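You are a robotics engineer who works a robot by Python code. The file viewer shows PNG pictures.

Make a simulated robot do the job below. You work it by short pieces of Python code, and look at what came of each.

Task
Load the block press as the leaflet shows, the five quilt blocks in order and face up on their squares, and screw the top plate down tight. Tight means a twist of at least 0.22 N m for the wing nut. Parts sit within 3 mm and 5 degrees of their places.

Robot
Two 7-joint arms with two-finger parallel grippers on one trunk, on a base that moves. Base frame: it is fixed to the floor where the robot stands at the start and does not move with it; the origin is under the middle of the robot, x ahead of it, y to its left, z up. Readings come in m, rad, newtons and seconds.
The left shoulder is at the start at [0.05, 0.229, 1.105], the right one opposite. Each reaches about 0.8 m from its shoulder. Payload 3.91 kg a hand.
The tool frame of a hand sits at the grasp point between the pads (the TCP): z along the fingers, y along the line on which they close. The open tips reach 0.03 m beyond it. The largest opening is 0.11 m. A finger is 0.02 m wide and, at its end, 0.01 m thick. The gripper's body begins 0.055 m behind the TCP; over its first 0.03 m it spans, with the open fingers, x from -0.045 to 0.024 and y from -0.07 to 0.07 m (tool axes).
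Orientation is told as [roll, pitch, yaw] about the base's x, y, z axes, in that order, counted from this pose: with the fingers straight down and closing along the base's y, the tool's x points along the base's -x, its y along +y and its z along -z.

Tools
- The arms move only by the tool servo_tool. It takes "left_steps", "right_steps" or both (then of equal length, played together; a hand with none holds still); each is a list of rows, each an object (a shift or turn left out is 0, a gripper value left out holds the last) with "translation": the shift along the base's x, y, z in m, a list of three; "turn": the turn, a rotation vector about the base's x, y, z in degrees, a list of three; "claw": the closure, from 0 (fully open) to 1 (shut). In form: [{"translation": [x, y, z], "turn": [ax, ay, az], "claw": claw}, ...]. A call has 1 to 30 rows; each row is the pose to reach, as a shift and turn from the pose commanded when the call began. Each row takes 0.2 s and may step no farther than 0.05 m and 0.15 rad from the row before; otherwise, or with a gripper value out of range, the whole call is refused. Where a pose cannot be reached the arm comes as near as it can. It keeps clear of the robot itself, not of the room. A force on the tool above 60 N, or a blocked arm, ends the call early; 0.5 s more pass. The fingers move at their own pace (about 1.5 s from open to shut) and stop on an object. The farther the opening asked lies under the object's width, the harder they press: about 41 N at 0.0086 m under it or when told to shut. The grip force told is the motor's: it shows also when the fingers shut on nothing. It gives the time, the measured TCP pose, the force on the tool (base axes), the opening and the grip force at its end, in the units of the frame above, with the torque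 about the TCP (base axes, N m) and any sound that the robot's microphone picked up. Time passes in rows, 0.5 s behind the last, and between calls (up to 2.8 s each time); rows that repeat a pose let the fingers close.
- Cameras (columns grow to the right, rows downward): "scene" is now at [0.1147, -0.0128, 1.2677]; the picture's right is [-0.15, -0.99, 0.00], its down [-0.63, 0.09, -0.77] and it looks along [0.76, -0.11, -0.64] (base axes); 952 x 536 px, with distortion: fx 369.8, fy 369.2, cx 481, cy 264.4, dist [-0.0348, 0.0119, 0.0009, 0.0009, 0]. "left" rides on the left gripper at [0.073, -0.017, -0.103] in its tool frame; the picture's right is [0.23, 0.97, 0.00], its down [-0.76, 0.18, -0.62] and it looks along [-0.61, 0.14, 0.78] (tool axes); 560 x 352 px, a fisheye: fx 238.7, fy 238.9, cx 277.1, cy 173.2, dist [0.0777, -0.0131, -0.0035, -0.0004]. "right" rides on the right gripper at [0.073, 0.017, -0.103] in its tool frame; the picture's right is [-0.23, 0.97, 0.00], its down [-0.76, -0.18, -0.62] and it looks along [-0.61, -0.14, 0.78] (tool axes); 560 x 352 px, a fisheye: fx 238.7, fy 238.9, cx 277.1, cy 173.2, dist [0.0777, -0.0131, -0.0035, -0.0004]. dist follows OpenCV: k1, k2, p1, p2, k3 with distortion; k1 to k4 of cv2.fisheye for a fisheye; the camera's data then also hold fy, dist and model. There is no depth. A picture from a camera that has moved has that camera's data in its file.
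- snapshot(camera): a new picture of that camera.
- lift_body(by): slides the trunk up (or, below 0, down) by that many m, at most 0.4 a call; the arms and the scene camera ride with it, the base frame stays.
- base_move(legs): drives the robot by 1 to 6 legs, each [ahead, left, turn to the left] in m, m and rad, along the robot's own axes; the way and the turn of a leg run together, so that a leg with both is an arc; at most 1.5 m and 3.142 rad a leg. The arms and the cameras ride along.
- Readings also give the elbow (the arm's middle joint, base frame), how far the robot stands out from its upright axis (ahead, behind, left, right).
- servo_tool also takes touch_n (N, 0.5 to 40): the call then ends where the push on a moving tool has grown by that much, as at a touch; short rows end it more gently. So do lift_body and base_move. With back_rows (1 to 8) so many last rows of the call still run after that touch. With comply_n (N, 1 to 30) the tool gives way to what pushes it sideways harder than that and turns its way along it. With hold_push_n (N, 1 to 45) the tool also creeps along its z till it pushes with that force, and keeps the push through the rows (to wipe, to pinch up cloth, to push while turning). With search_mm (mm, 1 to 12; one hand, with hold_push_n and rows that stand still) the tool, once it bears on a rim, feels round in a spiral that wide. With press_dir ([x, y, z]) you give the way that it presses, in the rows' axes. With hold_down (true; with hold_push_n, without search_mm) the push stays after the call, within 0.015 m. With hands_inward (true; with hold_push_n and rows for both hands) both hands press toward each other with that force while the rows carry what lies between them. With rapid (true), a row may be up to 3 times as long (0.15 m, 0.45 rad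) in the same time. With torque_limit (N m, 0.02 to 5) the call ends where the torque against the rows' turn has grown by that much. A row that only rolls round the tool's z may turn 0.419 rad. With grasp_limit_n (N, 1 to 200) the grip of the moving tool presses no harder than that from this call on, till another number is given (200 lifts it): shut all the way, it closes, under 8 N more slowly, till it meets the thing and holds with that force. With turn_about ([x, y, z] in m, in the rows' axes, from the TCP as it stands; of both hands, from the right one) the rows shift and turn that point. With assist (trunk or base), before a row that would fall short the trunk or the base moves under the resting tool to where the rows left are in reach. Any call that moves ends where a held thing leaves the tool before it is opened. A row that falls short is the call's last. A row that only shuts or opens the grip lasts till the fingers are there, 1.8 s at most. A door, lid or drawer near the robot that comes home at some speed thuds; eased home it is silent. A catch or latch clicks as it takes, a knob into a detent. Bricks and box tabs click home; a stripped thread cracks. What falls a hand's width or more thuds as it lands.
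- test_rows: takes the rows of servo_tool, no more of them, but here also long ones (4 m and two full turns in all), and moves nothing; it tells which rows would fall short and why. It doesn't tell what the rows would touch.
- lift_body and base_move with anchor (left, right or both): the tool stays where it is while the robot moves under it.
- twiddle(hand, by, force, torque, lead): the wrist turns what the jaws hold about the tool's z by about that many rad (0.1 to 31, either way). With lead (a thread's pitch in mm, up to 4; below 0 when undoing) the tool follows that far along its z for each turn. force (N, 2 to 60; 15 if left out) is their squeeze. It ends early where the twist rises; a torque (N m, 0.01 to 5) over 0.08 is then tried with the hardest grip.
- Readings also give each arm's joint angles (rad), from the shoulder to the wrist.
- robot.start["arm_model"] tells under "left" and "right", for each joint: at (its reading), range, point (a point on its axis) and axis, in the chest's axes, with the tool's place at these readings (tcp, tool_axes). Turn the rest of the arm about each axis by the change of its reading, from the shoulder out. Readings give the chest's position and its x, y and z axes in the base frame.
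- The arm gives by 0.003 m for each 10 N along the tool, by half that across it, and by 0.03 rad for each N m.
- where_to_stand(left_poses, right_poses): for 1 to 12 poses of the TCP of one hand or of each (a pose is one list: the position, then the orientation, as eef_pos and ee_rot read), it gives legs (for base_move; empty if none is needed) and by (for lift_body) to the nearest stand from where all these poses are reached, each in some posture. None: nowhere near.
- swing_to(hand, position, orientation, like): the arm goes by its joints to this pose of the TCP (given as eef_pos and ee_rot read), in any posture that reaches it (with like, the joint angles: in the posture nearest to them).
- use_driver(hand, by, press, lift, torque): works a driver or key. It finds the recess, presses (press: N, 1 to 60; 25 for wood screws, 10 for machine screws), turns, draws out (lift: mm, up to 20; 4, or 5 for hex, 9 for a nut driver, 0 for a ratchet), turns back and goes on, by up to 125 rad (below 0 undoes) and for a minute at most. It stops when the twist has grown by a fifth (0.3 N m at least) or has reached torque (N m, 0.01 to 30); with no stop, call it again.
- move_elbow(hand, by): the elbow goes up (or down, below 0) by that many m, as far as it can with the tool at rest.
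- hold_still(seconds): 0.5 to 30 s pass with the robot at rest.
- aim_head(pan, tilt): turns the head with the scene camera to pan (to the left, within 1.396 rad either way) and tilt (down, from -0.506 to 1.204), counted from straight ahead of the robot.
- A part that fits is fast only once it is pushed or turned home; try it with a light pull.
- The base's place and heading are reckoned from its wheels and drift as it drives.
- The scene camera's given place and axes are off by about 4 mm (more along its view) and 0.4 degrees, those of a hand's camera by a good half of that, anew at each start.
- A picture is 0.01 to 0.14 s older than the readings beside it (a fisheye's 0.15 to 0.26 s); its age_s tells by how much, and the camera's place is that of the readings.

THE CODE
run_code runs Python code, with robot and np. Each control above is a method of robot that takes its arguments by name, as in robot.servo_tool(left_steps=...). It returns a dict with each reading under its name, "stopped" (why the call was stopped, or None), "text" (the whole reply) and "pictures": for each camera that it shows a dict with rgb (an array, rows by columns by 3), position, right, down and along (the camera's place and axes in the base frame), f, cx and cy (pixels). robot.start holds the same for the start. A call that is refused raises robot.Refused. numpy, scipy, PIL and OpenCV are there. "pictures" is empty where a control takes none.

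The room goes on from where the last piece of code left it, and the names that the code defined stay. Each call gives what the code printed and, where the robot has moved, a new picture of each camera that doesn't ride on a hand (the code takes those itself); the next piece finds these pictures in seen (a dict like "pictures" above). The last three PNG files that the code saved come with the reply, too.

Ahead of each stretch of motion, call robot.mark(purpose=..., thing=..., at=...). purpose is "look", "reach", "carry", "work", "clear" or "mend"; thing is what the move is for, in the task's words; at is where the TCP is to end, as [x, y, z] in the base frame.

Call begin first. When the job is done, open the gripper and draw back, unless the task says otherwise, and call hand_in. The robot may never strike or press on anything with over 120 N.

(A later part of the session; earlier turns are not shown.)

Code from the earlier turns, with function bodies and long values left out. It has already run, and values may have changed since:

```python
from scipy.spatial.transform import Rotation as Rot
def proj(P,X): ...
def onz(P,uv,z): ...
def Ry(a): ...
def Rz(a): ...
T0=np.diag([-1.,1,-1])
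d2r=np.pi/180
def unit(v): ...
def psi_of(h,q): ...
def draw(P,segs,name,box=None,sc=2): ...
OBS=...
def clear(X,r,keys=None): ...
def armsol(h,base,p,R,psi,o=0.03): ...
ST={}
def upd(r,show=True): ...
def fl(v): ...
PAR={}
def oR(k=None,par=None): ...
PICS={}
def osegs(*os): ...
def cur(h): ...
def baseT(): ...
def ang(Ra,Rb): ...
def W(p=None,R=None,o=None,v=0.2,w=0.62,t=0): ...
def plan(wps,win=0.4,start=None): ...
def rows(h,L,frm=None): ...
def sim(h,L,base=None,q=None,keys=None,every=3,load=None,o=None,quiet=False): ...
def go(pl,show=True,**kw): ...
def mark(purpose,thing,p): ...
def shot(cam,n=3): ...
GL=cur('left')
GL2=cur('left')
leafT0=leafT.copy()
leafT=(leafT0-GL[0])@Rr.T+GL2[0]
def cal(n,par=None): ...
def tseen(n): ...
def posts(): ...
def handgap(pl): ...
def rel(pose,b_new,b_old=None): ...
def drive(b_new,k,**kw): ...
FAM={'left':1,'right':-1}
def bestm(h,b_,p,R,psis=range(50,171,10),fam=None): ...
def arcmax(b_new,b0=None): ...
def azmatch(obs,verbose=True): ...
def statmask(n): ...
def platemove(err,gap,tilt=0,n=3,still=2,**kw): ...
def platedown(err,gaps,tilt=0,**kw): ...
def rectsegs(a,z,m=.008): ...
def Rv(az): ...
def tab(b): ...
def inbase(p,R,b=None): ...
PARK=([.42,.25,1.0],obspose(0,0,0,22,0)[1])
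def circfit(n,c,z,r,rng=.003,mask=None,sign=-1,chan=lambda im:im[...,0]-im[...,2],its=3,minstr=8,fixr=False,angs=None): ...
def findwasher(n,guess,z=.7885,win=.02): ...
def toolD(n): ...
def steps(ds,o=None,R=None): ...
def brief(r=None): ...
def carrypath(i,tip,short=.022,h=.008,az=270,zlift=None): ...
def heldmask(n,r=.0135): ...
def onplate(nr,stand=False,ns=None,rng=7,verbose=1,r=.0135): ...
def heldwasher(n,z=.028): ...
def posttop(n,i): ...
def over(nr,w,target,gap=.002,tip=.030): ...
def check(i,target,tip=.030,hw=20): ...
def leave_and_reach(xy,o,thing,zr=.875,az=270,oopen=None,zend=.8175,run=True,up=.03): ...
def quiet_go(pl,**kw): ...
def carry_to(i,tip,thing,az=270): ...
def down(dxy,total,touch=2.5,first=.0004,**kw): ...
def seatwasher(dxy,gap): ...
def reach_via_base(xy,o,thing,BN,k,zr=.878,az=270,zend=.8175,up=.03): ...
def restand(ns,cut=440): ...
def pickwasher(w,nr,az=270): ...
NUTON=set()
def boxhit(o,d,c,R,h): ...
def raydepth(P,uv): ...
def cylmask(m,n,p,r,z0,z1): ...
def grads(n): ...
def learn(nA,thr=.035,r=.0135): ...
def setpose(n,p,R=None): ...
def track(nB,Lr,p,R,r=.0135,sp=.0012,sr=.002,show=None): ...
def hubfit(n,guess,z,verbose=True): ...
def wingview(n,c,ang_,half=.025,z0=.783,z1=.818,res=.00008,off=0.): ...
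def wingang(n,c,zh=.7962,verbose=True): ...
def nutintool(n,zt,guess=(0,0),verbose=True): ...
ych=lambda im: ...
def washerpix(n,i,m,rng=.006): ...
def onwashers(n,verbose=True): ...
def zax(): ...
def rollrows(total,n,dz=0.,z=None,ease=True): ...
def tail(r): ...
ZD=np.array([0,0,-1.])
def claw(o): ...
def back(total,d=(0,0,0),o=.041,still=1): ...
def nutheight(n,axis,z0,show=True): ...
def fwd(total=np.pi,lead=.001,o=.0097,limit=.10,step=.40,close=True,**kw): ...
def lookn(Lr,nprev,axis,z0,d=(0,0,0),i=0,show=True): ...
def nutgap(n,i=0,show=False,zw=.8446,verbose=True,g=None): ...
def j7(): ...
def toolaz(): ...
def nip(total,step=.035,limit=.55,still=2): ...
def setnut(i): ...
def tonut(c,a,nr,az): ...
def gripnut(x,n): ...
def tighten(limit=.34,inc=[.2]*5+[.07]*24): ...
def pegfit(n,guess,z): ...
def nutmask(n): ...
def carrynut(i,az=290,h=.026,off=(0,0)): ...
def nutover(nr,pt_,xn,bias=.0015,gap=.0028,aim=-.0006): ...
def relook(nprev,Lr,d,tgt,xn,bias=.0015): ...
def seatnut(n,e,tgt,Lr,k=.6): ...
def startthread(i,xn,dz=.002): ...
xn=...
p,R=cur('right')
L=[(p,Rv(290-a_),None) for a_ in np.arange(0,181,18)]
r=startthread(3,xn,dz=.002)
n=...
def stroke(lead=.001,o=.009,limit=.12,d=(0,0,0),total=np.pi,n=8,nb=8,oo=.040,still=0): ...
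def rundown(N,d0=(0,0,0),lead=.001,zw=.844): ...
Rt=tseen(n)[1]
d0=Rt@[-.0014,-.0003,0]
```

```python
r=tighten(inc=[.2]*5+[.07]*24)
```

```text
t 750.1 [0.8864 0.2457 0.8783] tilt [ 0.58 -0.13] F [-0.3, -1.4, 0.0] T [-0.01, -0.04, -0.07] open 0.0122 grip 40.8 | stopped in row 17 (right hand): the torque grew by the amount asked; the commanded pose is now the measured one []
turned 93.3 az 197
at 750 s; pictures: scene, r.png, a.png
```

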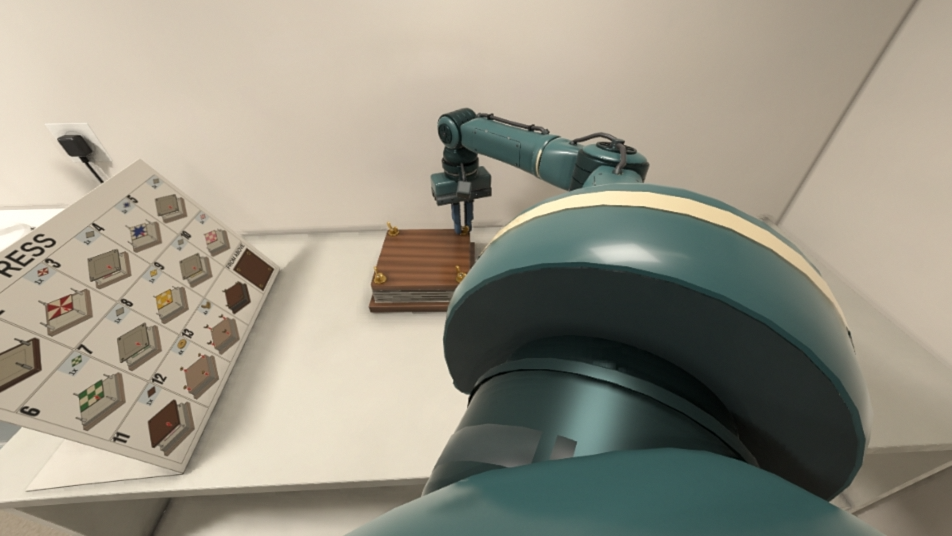

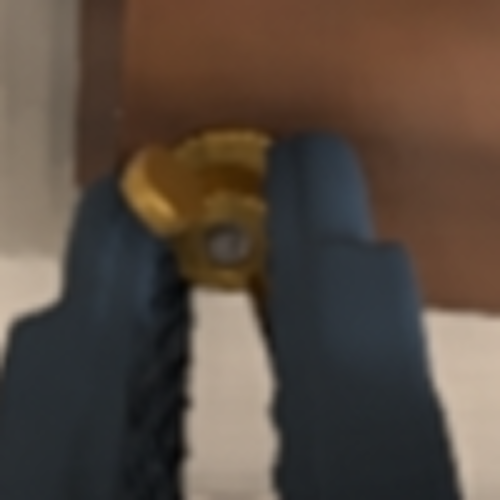

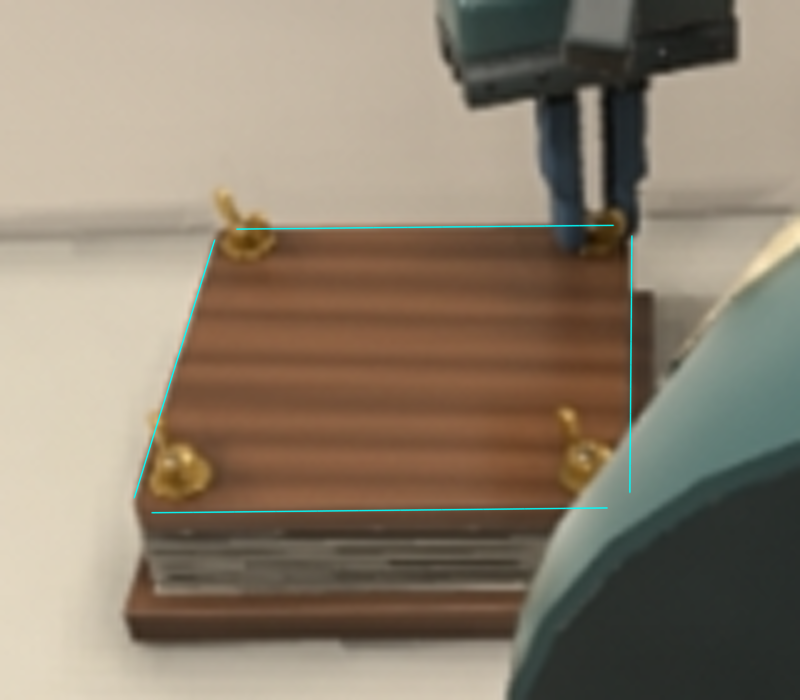

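```python
NUTON.add(3); setnut(3)
print('PARK',PARK); print('GL',GL); print('GL2',GL2); print('leafT0',leafT0); print('leafT',leafT); print(OBS['leaf'])
print(baseT(),ST['left_joint angles'],ST['right_joint angles'],cur('left'))
```

```text
PARK ([0.42, 0.25, 1.0], array([[ 0.9272, -0.    ,  0.3746],
       [-0.    , -1.    ,  0.    ],
       [ 0.3746, -0.    , -0.9272]]))
GL (array([0.5982, 0.4324, 1.0351]), array([[ 0.0652, -0.8654, -0.4967],
       [-0.9979, -0.0571, -0.0316],
       [-0.001 ,  0.4977, -0.8673]]))
GL2 (array([0.6279, 0.7807, 1.0348]), array([[ 0.9988,  0.0418,  0.0265],
       [ 0.0495, -0.8648, -0.4996],
       [ 0.002 ,  0.5003, -0.8658]]))
leafT0 [[0.4664 0.198  0.785 ]
 [0.437  0.617  0.785 ]
 [0.588  0.626  1.043 ]
 [0.617  0.208  1.043 ]]
leafT [[0.8609 0.6445 0.7858]
 [0.4415 0.6217 0.7846]
 [0.4341 0.7736 1.0421]
 [0.8525 0.796  1.0434]]
(array([0.6473, 0.7089, 0.914 ]), array([[-0.9985, -0.0299, -0.0449],
       [-0.0538,  0.5071,  0.8602],
       [-0.003 ,  0.8614, -0.508 ]]), array([0.211, 0.15 , 0.003]))
(np.float64(0.13374409841489135), np.float64(0.2211888711299251), np.float64(1.07021783144556), np.float64(1.14)) [1.66, 1.164, -1.534, 2.234, -1.805, 1.454, 1.077] [0.541, 1.349, -0.494, 1.121, 1.368, -1.534, 0.442] (array([0.115 , 0.7121, 1.0003]), array([[ 0.4463,  0.8752,  0.187 ],
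       [ 0.8123, -0.4838,  0.3258],
       [ 0.3756,  0.0065, -0.9268]]))
at 750 s; pictures: none, as the robot has not moved
```

```python
ns=shot('scene',6); P=cal(ns)
segs=[(leafT[i],leafT[(i+1)%4]) for i in range(4)]
draw(P,segs,'a.png',(0,100,500,536),2.6)
print(ang(GL[1],GL2[1])/d2r)
def leafpath(n=8):
    up=np.array([0,0,.03]); mid=np.r_[GL[0][0]+.0,GL[0][1]+.19,GL[0][2]]+up; rv=Rot.from_matrix(GL[1]@GL2[1].T).as_rotvec()
    L=[(GL2[0]-.072*GL2[1][:,2],GL2[1]),GL2,(GL2[0]+up,GL2[1])]+[(GL2[0]+up+(mid-GL2[0]-up)*k/n,Rot.from_rotvec(rv*k/n).as_matrix()@GL2[1]) for k in range(1,n+1)]+[(GL[0]+up,GL[1]),GL,(GL[0]-.072*GL[1][:,2],GL[1])]
    return L
LP=leafpath(4)
for v in (.262,.30,.34):
  for th in (-8,0,8):
    for zc in (1.14,):
        rs=[bestm('left',(.134,v,th*d2r,zc),p,R,fam=1) for p,R in LP]
        print(v,th,zc,'m %.2f d %.3f'%(min(r[0] for r in rs),max(r[1] for r in rs)),[round(r[0],2) for r in rs],[r[2] for r in rs])
print([k for k in PICS][:60])
```

```text
89.09511313517612
0.262 -8 1.14 m 0.11 d 0.603 [np.float64(0.11), np.float64(0.41), np.float64(0.35), np.float64(0.26), np.float64(0.2), np.float64(0.18), np.float64(0.19), np.float64(0.25), np.float64(0.31), np.float64(0.17)] [50, 50, 50, 50, 50, 50, 50, 60, 60, 50]
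0.262 0 1.14 m -9.00 d 0.619 [-9, np.float64(0.29), np.float64(0.23), np.float64(0.15), np.float64(0.14), np.float64(0.13), np.float64(0.07), np.float64(0.25), np.float64(0.25), np.float64(0.09)] [None, 70, 70, 50, 50, 50, 60, 50, 60, 50]
0.262 8 1.14 m -9.00 d 0.639 [-9, np.float64(0.19), -9, np.float64(0.03), np.float64(0.02), np.float64(0.04), np.float64(0.07), np.float64(0.17), np.float64(0.23), np.float64(-0.04)] [None, 60, None, 50, 50, 50, 50, 50, 50, 50]
0.3 -8 1.14 m 0.18 d 0.577 [np.float64(0.29), np.float64(0.49), np.float64(0.45), np.float64(0.35), np.float64(0.28), np.float64(0.24), np.float64(0.19), np.float64(0.27), np.float64(0.33), np.float64(0.18)] [50, 50, 50, 50, 50, 50, 50, 60, 60, 50]
0.3 0 1.14 m 0.09 d 0.593 [np.float64(0.21), np.float64(0.35), np.float64(0.31), np.float64(0.26), np.float64(0.18), np.float64(0.12), np.float64(0.1), np.float64(0.26), np.float64(0.29), np.float64(0.09)] [50, 80, 50, 50, 50, 60, 60, 50, 50, 50]
0.3 8 1.14 m -9.00 d 0.615 [-9, np.float64(0.34), np.float64(0.28), np.float64(0.18), np.float64(0.13), np.float64(0.1), np.float64(0.1), np.float64(0.17), np.float64(0.24), np.float64(-0.05)] [None, 70, 70, 60, 50, 50, 50, 50, 50, 50]
0.34 -8 1.14 m 0.17 d 0.550 [np.float64(0.41), np.float64(0.56), np.float64(0.52), np.float64(0.4), np.float64(0.31), np.float64(0.23), np.float64(0.17), np.float64(0.28), np.float64(0.34), np.float64(0.18)] [50, 60, 60, 60, 50, 50, 60, 60, 60, 50]
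0.34 0 1.14 m 0.08 d 0.572 [np.float64(0.32), np.float64(0.44), np.float64(0.39), np.float64(0.29), np.float64(0.19), np.float64(0.17), np.float64(0.13), np.float64(0.27), np.float64(0.33), np.float64(0.08)] [60, 80, 80, 70, 60, 60, 60, 50, 50, 50]
0.34 8 1.14 m -0.08 d 0.604 [np.float64(0.23), np.float64(0.44), np.float64(0.4), np.float64(0.27), np.float64(0.18), np.float64(0.15), np.float64(0.12), np.float64(0.17), np.float64(0.23), np.float64(-0.08)] [70, 70, 70, 60, 60, 50, 50, 50, 50, 50]
['S0', 'L0', 'R0', 'S1', 'S2', 'L2', 'R2', 'L11', 'S12', 'S13', 'L14', 'R15', 'S16', 'L17', 'R18', 'L19', 'R20', 'L21', 'R22', 'L23', 'R24', 'L25', 'R26', 'S27', 'L28', 'R29', 'L30', 'R31', 'L32', 'R33', 'L34', 'R35', 'L36', 'R37', 'L38', 'R39', 'L40', 'R41', 'L42', 'R43', 'L44', 'R45', 'S46', 'L47', 'R48', 'L49', 'L50', 'R51', 'L52', 'S53', 'L54', 'S55', 'R56', 'L57', 'S58', 'R59', 'L60', 'S61', 'R62', 'L63']
at 750 s; pictures: a.png
```

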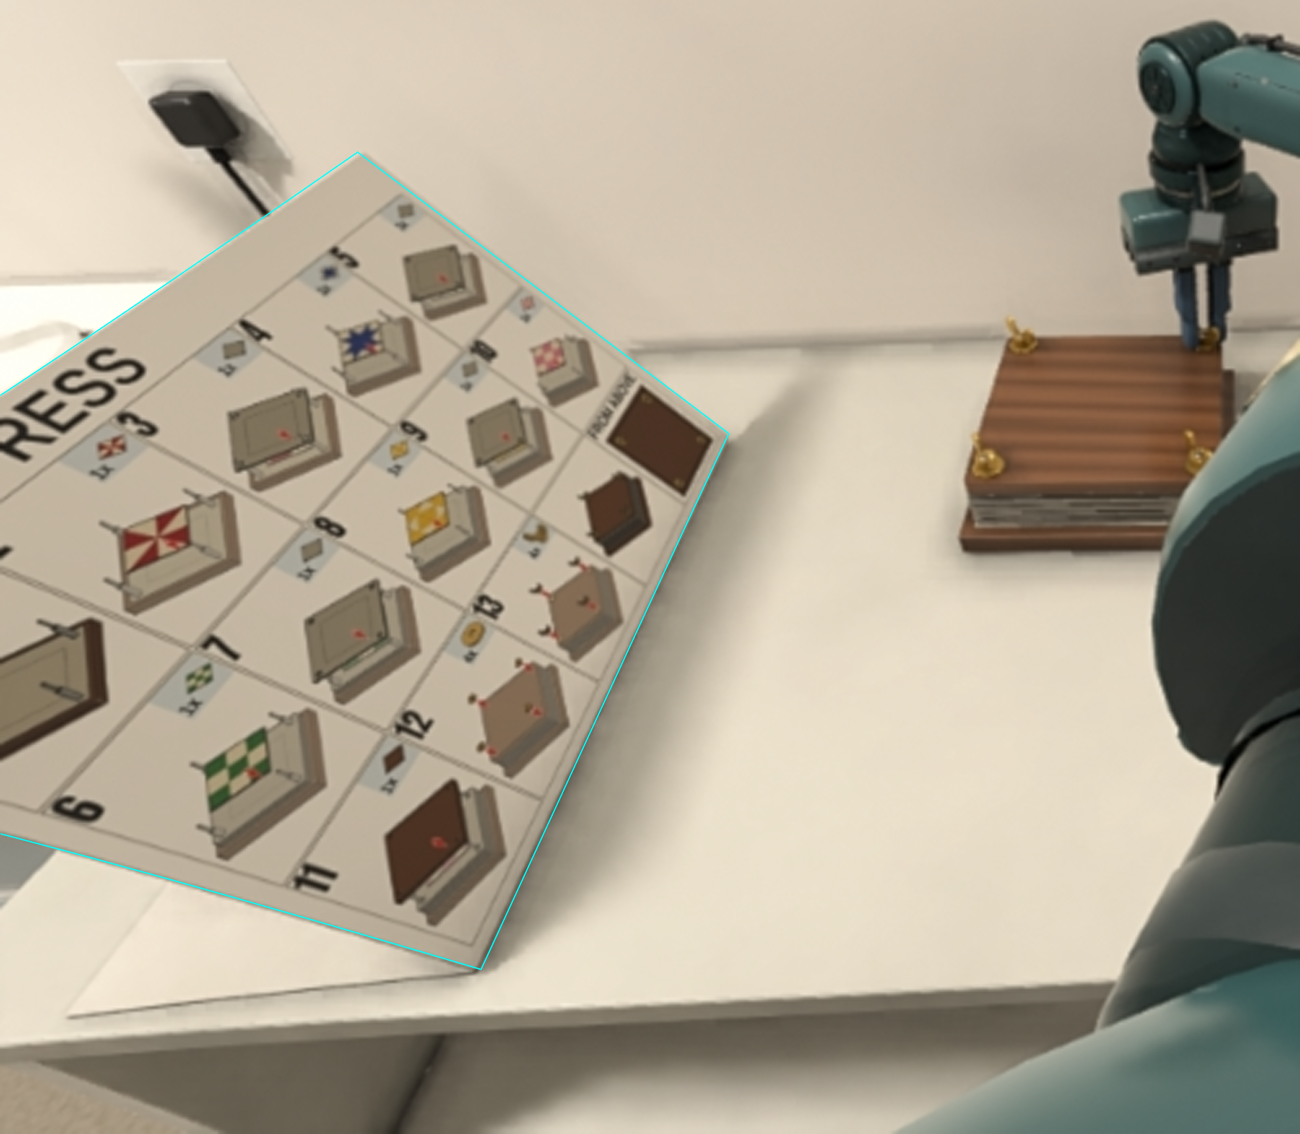

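```python
ft=onz(P,np.array([[68/2.6,100+1017/2.6]]),.784)[0]; print('foot rear corner',ft.round(4),'depth',np.linalg.norm((ft-leafT[1])[:2]).round(4))
for k in ['S0','S1','S2','S12','S13','S16','L11','L14']:
    Q=cal(k); print(k,Q['position'].round(3),Q['along'].round(2),PICS[k]['st'])
from PIL import Image
ims=[np.clip(PICS[k]['rgb'],0,255).astype(np.uint8) for k in ['S0','S2','S12','S13']]
Image.fromarray(np.vstack([np.hstack(ims[:2]),np.hstack(ims[2:])])).save('a.png')
ims=[np.clip(PICS[k]['rgb'],0,255).astype(np.uint8) for k in ['L0','L2','L11','L14']]
Image.fromarray(np.vstack([np.hstack(ims[:2]),np.hstack(ims[2:])])).resize((1680,1056)).save('b.png')
print({k:ST[k] for k in ST if 'stand' in k or 'upright' in k or 'elbow' in k})
```

```text
foot rear corner [0.4309 0.8109 0.784 ] depth 0.1895
S0 [0.114 0.001 1.266] [ 0.77 -0.03 -0.63] 0
S1 [0.084 0.002 1.229] [ 0.36 -0.02 -0.93] 0
S2 [0.253 0.263 1.268] [ 0.79  0.   -0.61] 1
S12 [0.227 0.332 1.297] [ 0.6   0.7  -0.39] 1
S13 [0.251 0.246 1.273] [ 0.78 -0.15 -0.61] 1
S16 [0.251 0.246 1.273] [ 0.78 -0.15 -0.61] 1
L11 [0.665 0.364 1.113] [-0.55  0.57 -0.61] 1
L14 [0.675 0.178 0.988] [-0.22 -0.19 -0.96] 1
{'left_elbow': [-0.1454, 0.6525, 1.1532], 'right_elbow': [0.6511, -0.0136, 1.0837], 'stands out': [0.472, 0.295, 0.566, 0.705]}
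at 750 s; pictures: a.png, b.png
```

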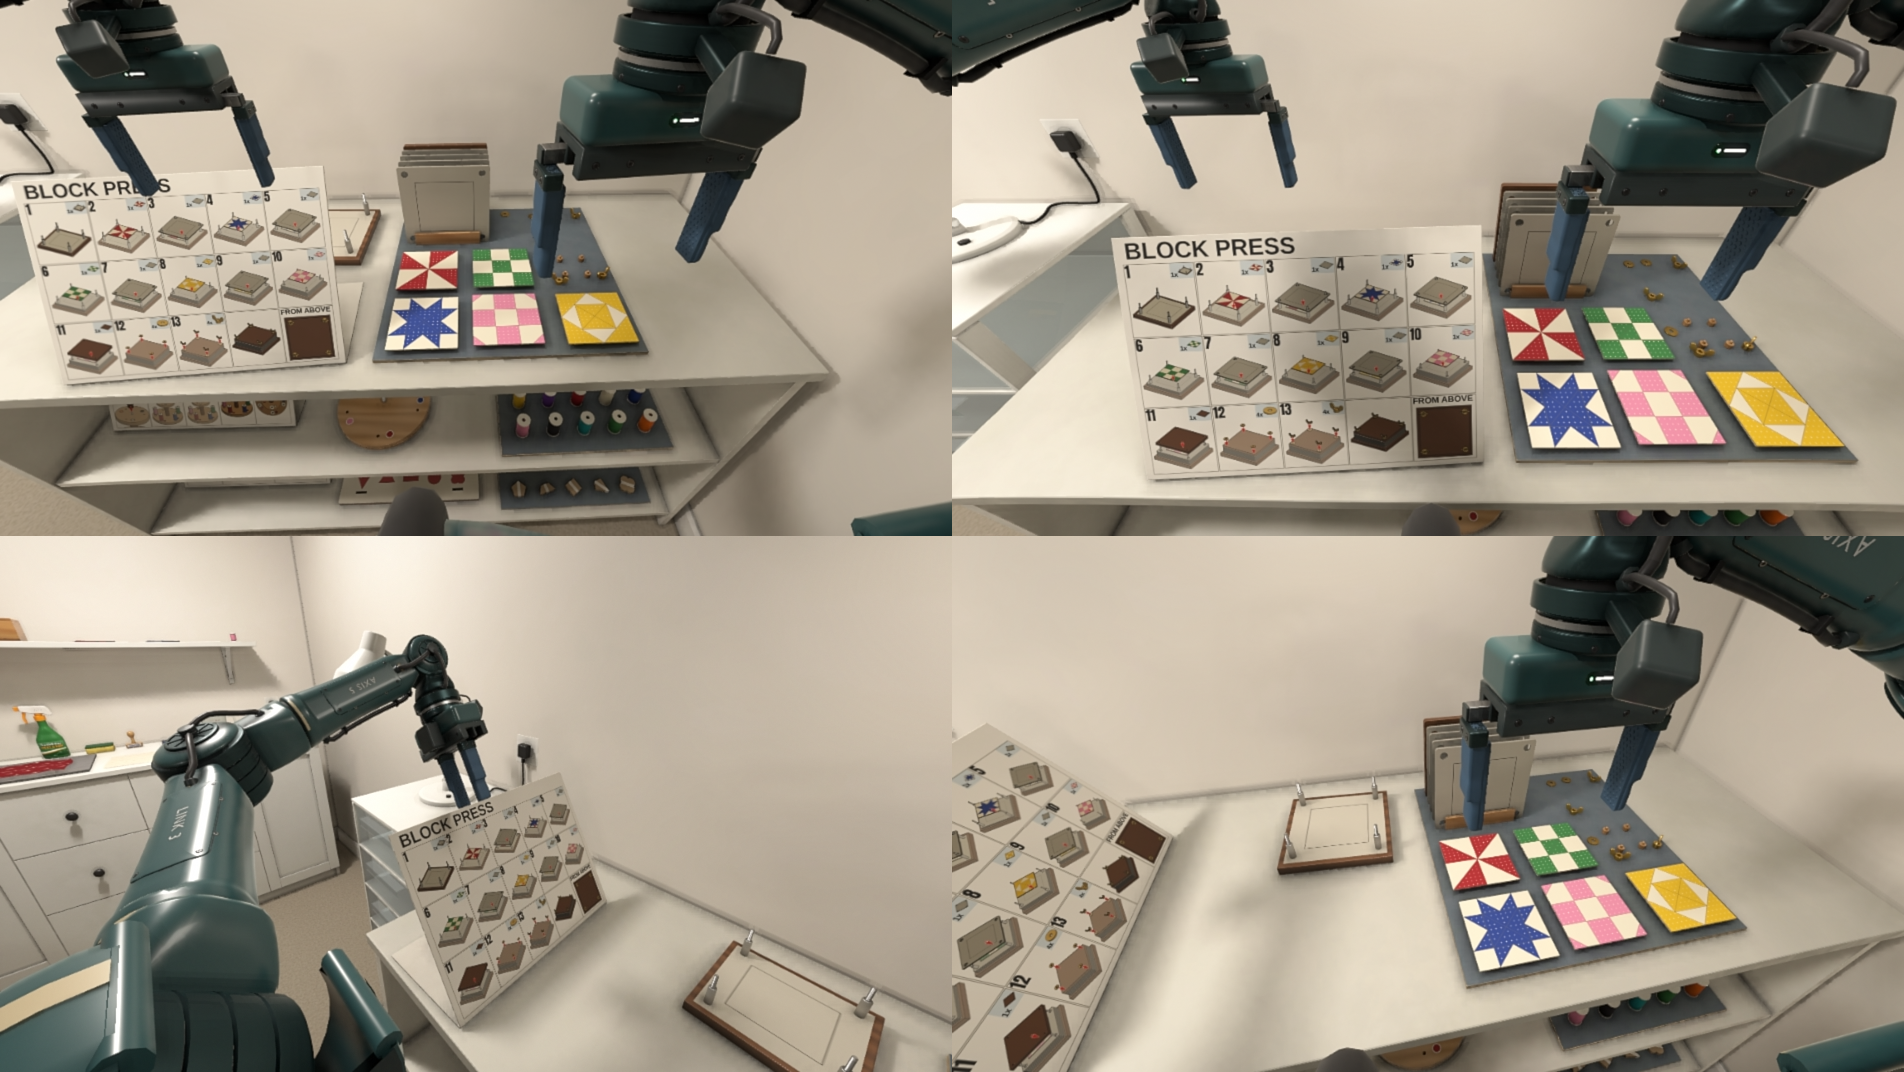

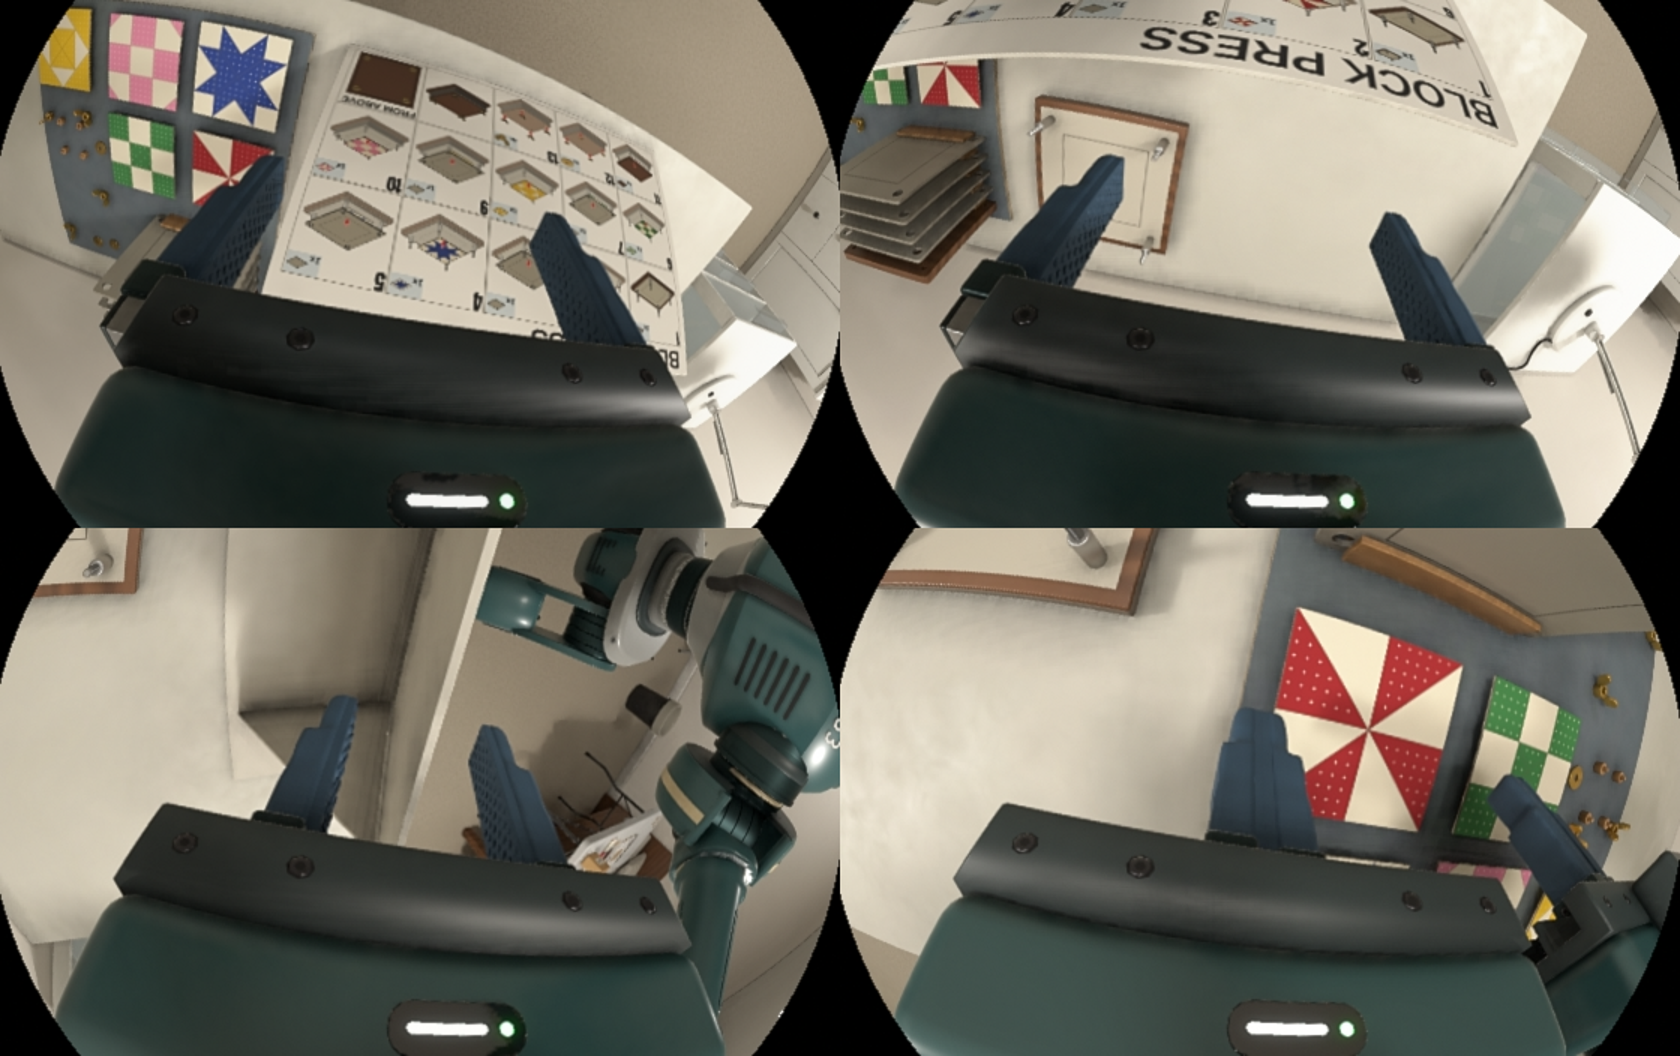

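```python
OBS['cab']=(np.array([.72,1.18,.5]),np.eye(3),np.array([.27,.25,.5]))
def leafpts(C,dep=.19,n=15):
    a=unit(C[1]-C[0]); b=unit((C[2]-C[1])*[1,1,0]); b=unit(b-a*(a@b)); F=[C[0],C[1],C[1]+b*dep,C[0]+b*dep]
    return np.vstack([np.linspace(Q[i],Q[(i+1)%4],n) for Q in (C,F) for i in range(4)])
LPT=(leafpts(leafT)-GL2[0])@GL2[1]
print('predicted corners at GL',((leafT-GL2[0])@GL2[1]@GL[1].T+GL[0]).round(4))
BL=(.132,.30,-6*d2r,1.14)
def carryplan(G2,G1,start=None):
    up=np.array([0,0,.03]); rv=Rot.from_matrix(G1[1]@G2[1].T).as_rotvec(); Rm=lambda s:Rot.from_rotvec(rv*s).as_matrix()@G2[1]; z=G2[0][2]+.03
    return plan({'left':[W(G2[0]+up,v=.06),W([.592,.735,z],Rm(.5),v=.12,w=.5),W([.578,.655,z],Rm(1),v=.14,w=.5),W([G1[0][0]-.008,G1[0][1]+.04,z],v=.15),W(G1[0]+[0,0,.022],v=.09),W(G1[0]+[0,0,.008],v=.05)]},win=.6,start=start)
pl=carryplan(GL2,GL,start={'left':GL2}); worst={}
for i,(p,R,o) in enumerate(pl['left']):
    c=clear(p+LPT@R.T,0,['press','cab','wall','nut0','nut1','nut2'])
    for k in c:
        if k not in worst or c[k]<worst[k][0]: worst[k]=(round(c[k],3),i)
print(len(pl['left']),worst); print(OBS['press'])
# approach from the parked pose at the new stand
pk=inbase(*PARK,BL); pre=GL2[0]-.058*GL2[1][:,2]
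ap=plan({'left':[W([pk[0][0]+.02,pk[0][1]+.08,1.09],Rot.from_rotvec(.5*Rot.from_matrix(GL2[1]@pk[1].T).as_rotvec()).as_matrix()@pk[1],o=.05),W(pre+[-.01,-.05,.022],GL2[1]),W(pre,v=.1)]},start={'left':pk})
print(ang(pk[1],GL2[1])/d2r)
q=sim('left',ap['left'],base=BL,keys=['leaf','cab','table'])
q=sim('left',[(GL2[0]-s*GL2[1][:,2],GL2[1],None) for s in (.04,.02,0)]+pl['left'],base=BL,q=q,keys=['cab','wall'],o=.01)
print('arc',arcmax(BL))
```

```text
predicted corners at GL [[0.4664 0.198  0.785 ]
 [0.437  0.617  0.785 ]
 [0.588  0.626  1.043 ]
 [0.617  0.208  1.043 ]]
32 {'press': (0.058, 31), 'cab': (0.034, 12), 'wall': (0.129, 0), 'nut0': (0.075, 27), 'nut1': (0.073, 17), 'nut2': (0.169, 7)}
(array([0.8143, 0.323 , 0.812 ]), array([[ 0.9992,  0.0411,  0.    ],
       [-0.0411,  0.9992,  0.    ],
       [ 0.    ,  0.    ,  1.    ]]), array([0.099 , 0.099 , 0.0283]))
36.63815800532599
   0 [0.577 0.511 1.007] [ 1.69  1.18 -1.55  2.22 -1.76  1.45  1.06] psi 91 d 0.306 dq 0.04
   3 [0.594 0.58  1.079] [ 1.75  1.31 -1.38  1.92 -1.36  1.56  0.72] psi 100 d 0.383 dq 0.13
   6 [0.607 0.684 1.1  ] [ 1.69  1.37 -1.29  1.52 -1.19  1.75  0.38] psi 106 d 0.470 dq 0.15
   9 [0.62  0.777 1.1  ] [ 1.8   1.28 -1.44  1.02 -1.15  1.92  0.06] psi 106 d 0.552 dq 0.16
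   12 [0.626 0.81  1.085] [ 1.95  1.23 -1.74  0.82 -1.07  1.9  -0.12] psi 97 d 0.575 dq 0.10
left 13 rows; margin 0.08 dmax 0.575 {'leaf': (0.014, 9), 'cab': (0.105, 12), 'table': (0.19, 0)}
   0 [0.627 0.801 1.069] [ 1.89  1.26 -1.69  0.9  -1.08  1.86 -0.08] psi 97 d 0.567 dq 0.08
   3 [0.628 0.781 1.037] [ 1.9   1.3  -1.82  1.03 -1.01  1.72 -0.05] psi 91 d 0.550 dq 0.01
   6 [0.626 0.779 1.06 ] [ 2.01  1.28 -1.9   1.01 -0.99  1.77 -0.07] psi 91 d 0.553 dq 0.03
   9 [0.615 0.765 1.065] [ 1.99  1.24 -1.87  1.02 -1.    1.88 -0.24] psi 91 d 0.552 dq 0.07
   12 [0.601 0.747 1.065] [ 2.15  1.18 -2.15  1.06 -0.92  1.92 -0.49] psi 82 d 0.546 dq 0.09
   15 [0.591 0.726 1.065] [ 2.27  1.1  -2.37  1.14 -0.86  1.92 -0.73] psi 73 d 0.535 dq 0.08
   18 [0.585 0.697 1.065] [ 2.32  1.01 -2.46  1.24 -0.84  1.91 -0.92] psi 67 d 0.520 dq 0.07
   21 [0.58  0.666 1.065] [ 2.32  0.94 -2.47  1.34 -0.87  1.91 -1.08] psi 64 d 0.502 dq 0.06
   24 [0.581 0.603 1.065] [ 2.26  0.86 -2.36  1.43 -0.84  1.87 -1.01] psi 64 d 0.486 dq 0.06
   27 [0.587 0.515 1.065] [ 2.15  0.71 -2.2   1.44 -0.76  1.81 -0.83] psi 64 d 0.484 dq 0.06
   30 [0.595 0.449 1.06 ] [ 2.07  0.57 -2.1   1.38 -0.73  1.78 -0.72] psi 64 d 0.496 dq 0.04
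   33 [0.598 0.432 1.045] [ 2.02  0.53 -2.08  1.36 -0.74  1.75 -0.71] psi 64 d 0.499 dq 0.01
   34 [0.598 0.432 1.043] [ 2.02  0.53 -2.09  1.36 -0.74  1.74 -0.71] psi 64 d 0.499 dq 0.00
left 35 rows; margin 0.08 dmax 0.567 {'cab': (0.092, 2), 'wall': (0.247, 33)}
arc 0.13374409841489135
at 750 s; pictures: none, as the robot has not moved
```

```python
BL=(.132,.31,-9*d2r,1.14); b0=baseT()
p,R=cur('right')
Rr=Rz(-20*d2r)@Ry(15*d2r)@T0
cands={}
for az in (110,136,160):
  for xy in ((.40,-.33),(.36,-.36),(.42,-.28)):
    e=inbase([*xy,1.0],Rv(az)); m=bestm('right',b0,*e,psis=range(30,120,10)); print(az,xy,'m %.2f d %.3f psi %s'%m[:3],None if m[3] is None else m[3].round(2))
print(FAM,np.degrees(psi_of('right',ST['right_joint angles'])))
eR=inbase([.40,-.33,1.0],Rv(toolaz()-b0[2]/d2r))
pk=inbase(*PARK,BL); Rmid=Rot.from_rotvec(.6*Rot.from_matrix(GL2[1]@pk[1].T).as_rotvec()).as_matrix()@pk[1]
eL=rel((np.array([.595,.60,1.105]),Rmid),BL); pl_=cur('left')
pl1=plan({'right':[W(p+[0,0,.036],v=.12),W(np.r_[p[:2]+.25*(eR[0]-p)[:2],.965],o=.06,v=.2),W(*eR,v=.22)],'left':[W(),W(pl_[0]+.3*(eL[0]-pl_[0])),W(*eL,o=.05)]})
qR=sim('right',pl1['right'],o=.028); qL=sim('left',pl1['left'],quiet=True,keys=['leaf','cab']); print(min(handgap(pl1)))
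print(robot.test_rows(**{h+'_steps':rows(h,pl1[h]) for h in pl1})['text'])
for h,e,q in (('right',eR,qR),('left',eL,qL)):
    X,rr=armsol(h,b0,e[0],e[1],psi_of(h,q),.06)[1]; w={}
    for s in np.linspace(0,1,30):
        b=np.array(b0)+s*(np.array(BL)-b0); Y=(X-[b0[0],b0[1],0])@Rz(b[2]-b0[2]).T+[b[0],b[1],0]
        for k,v in clear(Y,rr,['leaf','cab','rwall','wall','press','table']).items(): w[k]=round(min(w.get(k,9),v),3)
    print(h,w)
print(arcmax(BL))
```

```text
110 (0.4, -0.33) m 0.47 d 0.368 psi 70 [-0.68  2.05  0.65  1.98  1.88 -1.35  1.9 ]
110 (0.36, -0.36) m 0.42 d 0.340 psi 60 [-0.26  2.11  0.14  2.09  1.97 -1.2   1.78]
110 (0.42, -0.28) m 0.51 d 0.377 psi 80 [ 2.03  1.05 -1.97  1.94  1.78 -1.5   2.06]
136 (0.4, -0.33) m 0.47 d 0.368 psi 70 [-0.68  2.05  0.65  1.98  1.88 -1.35  1.44]
136 (0.36, -0.36) m 0.42 d 0.340 psi 60 [-0.26  2.11  0.14  2.09  1.97 -1.2   1.32]
136 (0.42, -0.28) m 0.51 d 0.377 psi 80 [ 2.03  1.05 -1.97  1.94  1.78 -1.5   1.61]
160 (0.4, -0.33) m 0.47 d 0.368 psi 70 [-0.68  2.05  0.65  1.98  1.88 -1.35  1.02]
160 (0.36, -0.36) m 0.42 d 0.340 psi 60 [-0.26  2.11  0.14  2.09  1.97 -1.2   0.9 ]
160 (0.42, -0.28) m 0.51 d 0.377 psi 80 [ 2.03  1.05 -1.97  1.94  1.78 -1.5   1.19]
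{'left': 1, 'right': -1} 98.5378138999268
   0 [0.886 0.246 0.884] [ 0.56  1.35 -0.51  1.12  1.37 -1.54  0.44] psi 99 d 0.538 dq 0.02
   3 [0.851 0.268 0.941] [ 0.61  1.44 -0.51  1.34  1.43 -1.65  0.61] psi 99 d 0.503 dq 0.13
   6 [0.758 0.326 0.975] [ 0.7   1.43 -0.52  1.7   1.48 -1.76  0.97] psi 102 d 0.433 dq 0.13
   9 [0.65  0.392 0.994] [ 1.    1.24 -0.74  1.94  1.5  -1.89  1.39] psi 108 d 0.378 dq 0.15
   11 [0.615 0.414 1.   ] [ 1.13  1.17 -0.87  1.98  1.53 -1.9   1.52] psi 108 d 0.368 dq 0.04
right 12 rows; margin 0.11 dmax 0.538 {'leaf': (0.244, 11), 'wall': (0.056, 0), 'rwall': (0.572, 4), 'table': (0.068, 0), 'press': (0.013, 0), 'post0': (0.1, 6), 'post1': (0.098, 6), 'post2': (0.106, 2), 'post3': (0.008, 0), 'rails': (0.117, 1), 'nut0': (0.082, 6), 'nut2': (0.089, 3), 'nut1': (0.082, 6), 'nut3': (-0.007, 0), 'cab': (0.462, 11)}
left 12 rows; margin 0.28 dmax 0.399 {'leaf': (0.287, 0), 'cab': (0.378, 0)}
0.568
every row is in reach
right {'leaf': 0.244, 'cab': 0.462, 'rwall': 0.31, 'wall': 0.265, 'press': 0.138, 'table': 0.183}
left {'leaf': 0.023, 'cab': 0.161, 'rwall': 0.905, 'wall': 0.313, 'press': 0.303, 'table': 0.278}
0.13374409841489135
at 750 s; pictures: scene
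```

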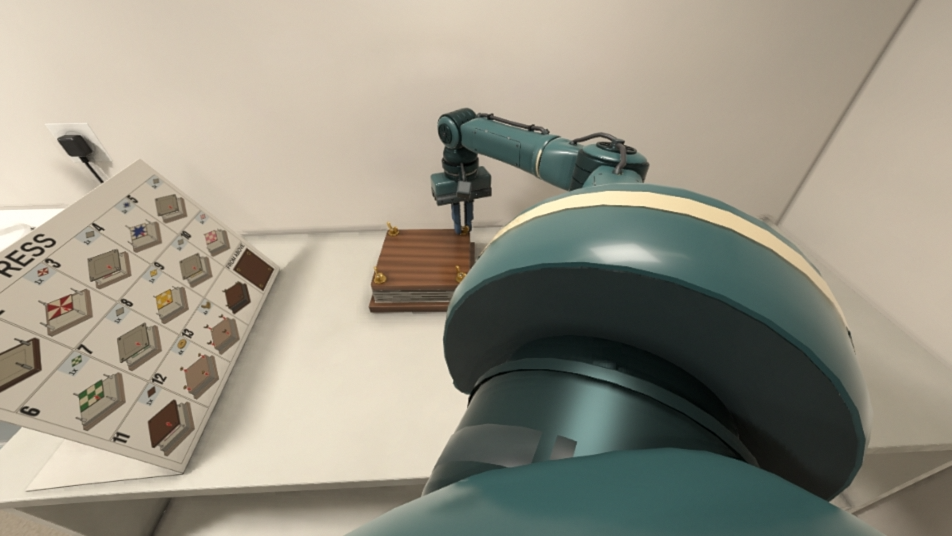

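```python
eR=inbase([.40,-.33,.985],Rv(toolaz()-b0[2]/d2r))
eL=rel((np.array([.575,.58,1.125]),Rmid),BL)
pl1=plan({'right':[W(p+[0,0,.036],v=.12),W(np.r_[p[:2]+.25*(eR[0]-p)[:2],.96],o=.11,v=.2),W(*eR,v=.22)],'left':[W(),W(pl_[0]+.3*(eL[0]-pl_[0])),W(*eL,o=.05)]})
qR=sim('right',pl1['right'],o=.028,quiet=True); qL=sim('left',pl1['left'],quiet=True,keys=['leaf','cab']); print([x[2] for x in pl1['right']],[round(x[0][2],3) for x in pl1['right']])
tx=robot.test_rows(**{h+'_steps':rows(h,pl1[h]) for h in pl1})['text']; print(tx)
X,rr=armsol('left',b0,eL[0],eL[1],psi_of('left',qL),.06)[1]
w=min(clear((X-[b0[0],b0[1],0])@Rz(s*(BL[2]-b0[2])).T+np.r_[np.array(b0[:2])+s*(np.array(BL[:2])-b0[:2]),0],rr,['leaf'])['leaf'] for s in np.linspace(0,1,30)); print('sweep over leaflet',w)
if 'every row' in tx and w>.035:
    mark('clear','wing nut',eR[0]); r=go({'right':[(p,R,.028)]},show=False)
    if not r['stopped']: r=go(pl1,show=False); brief(); print(ST['left_joint angles'],ST['right_joint angles'],cur('left')[0],ST['left_elbow'],ST['right_elbow'])
    ns=shot('scene',8); c=proj(cal(ns),PAR['plate'][:3])[0].astype(int); draw(cal(ns),[],'a.png',(c[0]-80,c[1]-70,c[0]+80,c[1]+70),6)
```

```text
right 12 rows; margin 0.08 dmax 0.538 {'leaf': (0.215, 11), 'wall': (0.056, 0), 'rwall': (0.572, 4), 'table': (0.067, 0), 'press': (0.012, 0), 'post0': (0.089, 6), 'post1': (0.085, 6), 'post2': (0.104, 3), 'post3': (0.008, 0), 'rails': (0.117, 1), 'nut0': (0.073, 6), 'nut2': (0.083, 3), 'nut1': (0.071, 6), 'nut3': (-0.007, 0), 'cab': (0.445, 11)}
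left 12 rows; margin 0.28 dmax 0.383 {'leaf': (0.287, 0), 'cab': (0.378, 0)}
[None, 0.11, 0.11, 0.11, 0.11, 0.11, 0.11, 0.11, 0.11, 0.11, 0.11, 0.11] [np.float64(0.883), np.float64(0.9), np.float64(0.919), np.float64(0.939), np.float64(0.954), np.float64(0.963), np.float64(0.968), np.float64(0.972), np.float64(0.977), np.float64(0.981), np.float64(0.984), np.float64(0.985)]
every row is in reach
sweep over leaflet 0.05352564595620656
t 753.5 [0.6145 0.415  0.9858] tilt [ 0.36 -0.19] F [-0.1, -0.3, 0.3] T [-0.04, -0.02, 0.0] open 0.1097 grip 0.0 | None []
[1.829, 1.365, -1.307, 1.915, -1.203, 1.689, 0.77] [1.056, 1.155, -0.824, 1.991, 1.485, -1.901, 1.522] [0.0297 0.7303 1.1238] [-0.204, 0.6134, 1.1641] [0.6768, 0.0631, 1.0802]
at 753 s; pictures: scene, a.png
```

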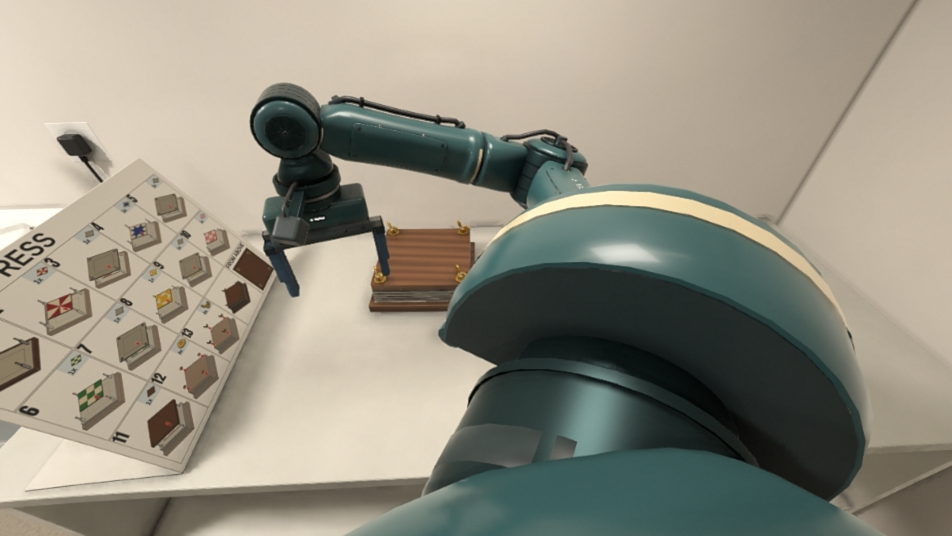

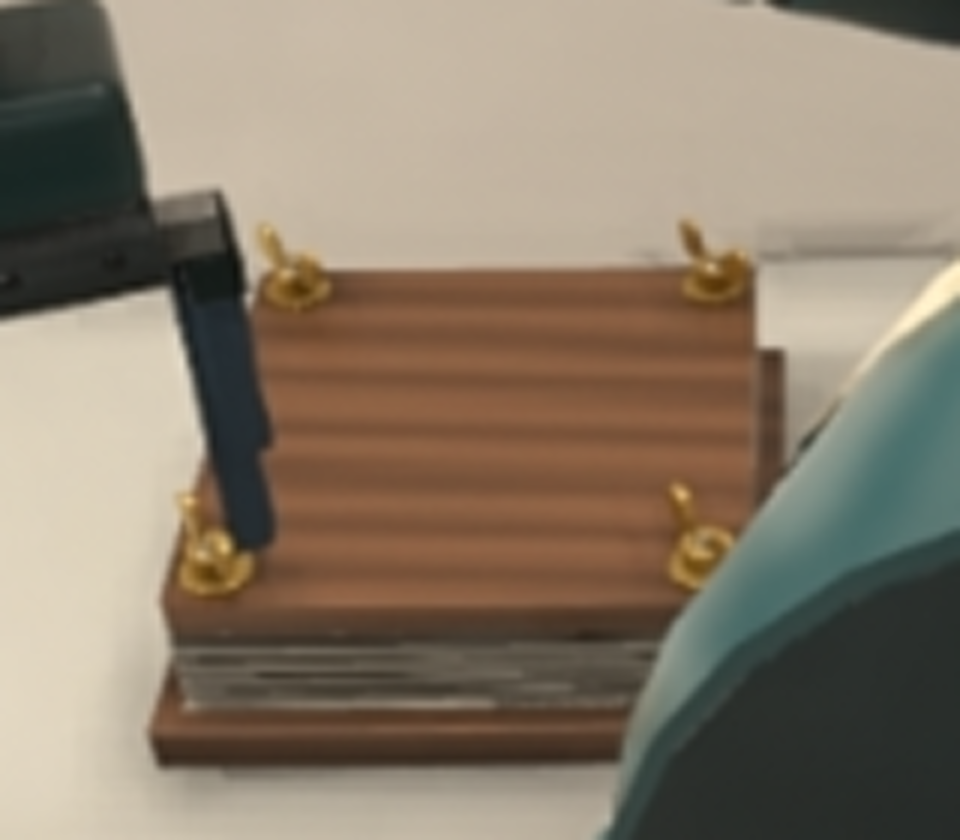

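```python
mark('reach','leaflet',GL2[0])
r=drive(BL,16)
if not r['stopped']:
    r=upd(robot.aim_head(pan=.5,tilt=.62),False)
ns=shot('scene',6); P=cal(ns); draw(P,[(leafT[i],leafT[(i+1)%4]) for i in range(4)]+osegs('plate'),'a.png',(0,0,952,536),1.8)
```

```text
leg [ 0.0414  0.0853 -1.2299]
t 757.0 stopped: None base [0.1643, 0.2954, -0.278] chest z 1.137
  left [0.6388 0.5114 1.1238] [ 18.6   9.5 172.9] F [0.3, 1.0, 0.2] T [0.0, 0.0, 0.01] open 0.0504 grip 0.0 
     q [1.829, 1.365, -1.307, 1.915, -1.204, 1.689, 0.771] psi 106
  right [ 0.4648 -0.1298  0.9854] [ -0.1  -0.2 -60. ] F [-0.2, 0.1, 0.2] T [0.02, -0.03, -0.01] open 0.1097 grip 0.2 
     q [1.054, 1.157, -0.822, 1.991, 1.487, -1.899, 1.52] psi 108
  >> stops so far: 2
base T [ 0.1336  0.3122 -0.1617  1.137 ]
at 759 s; pictures: scene, a.png
```

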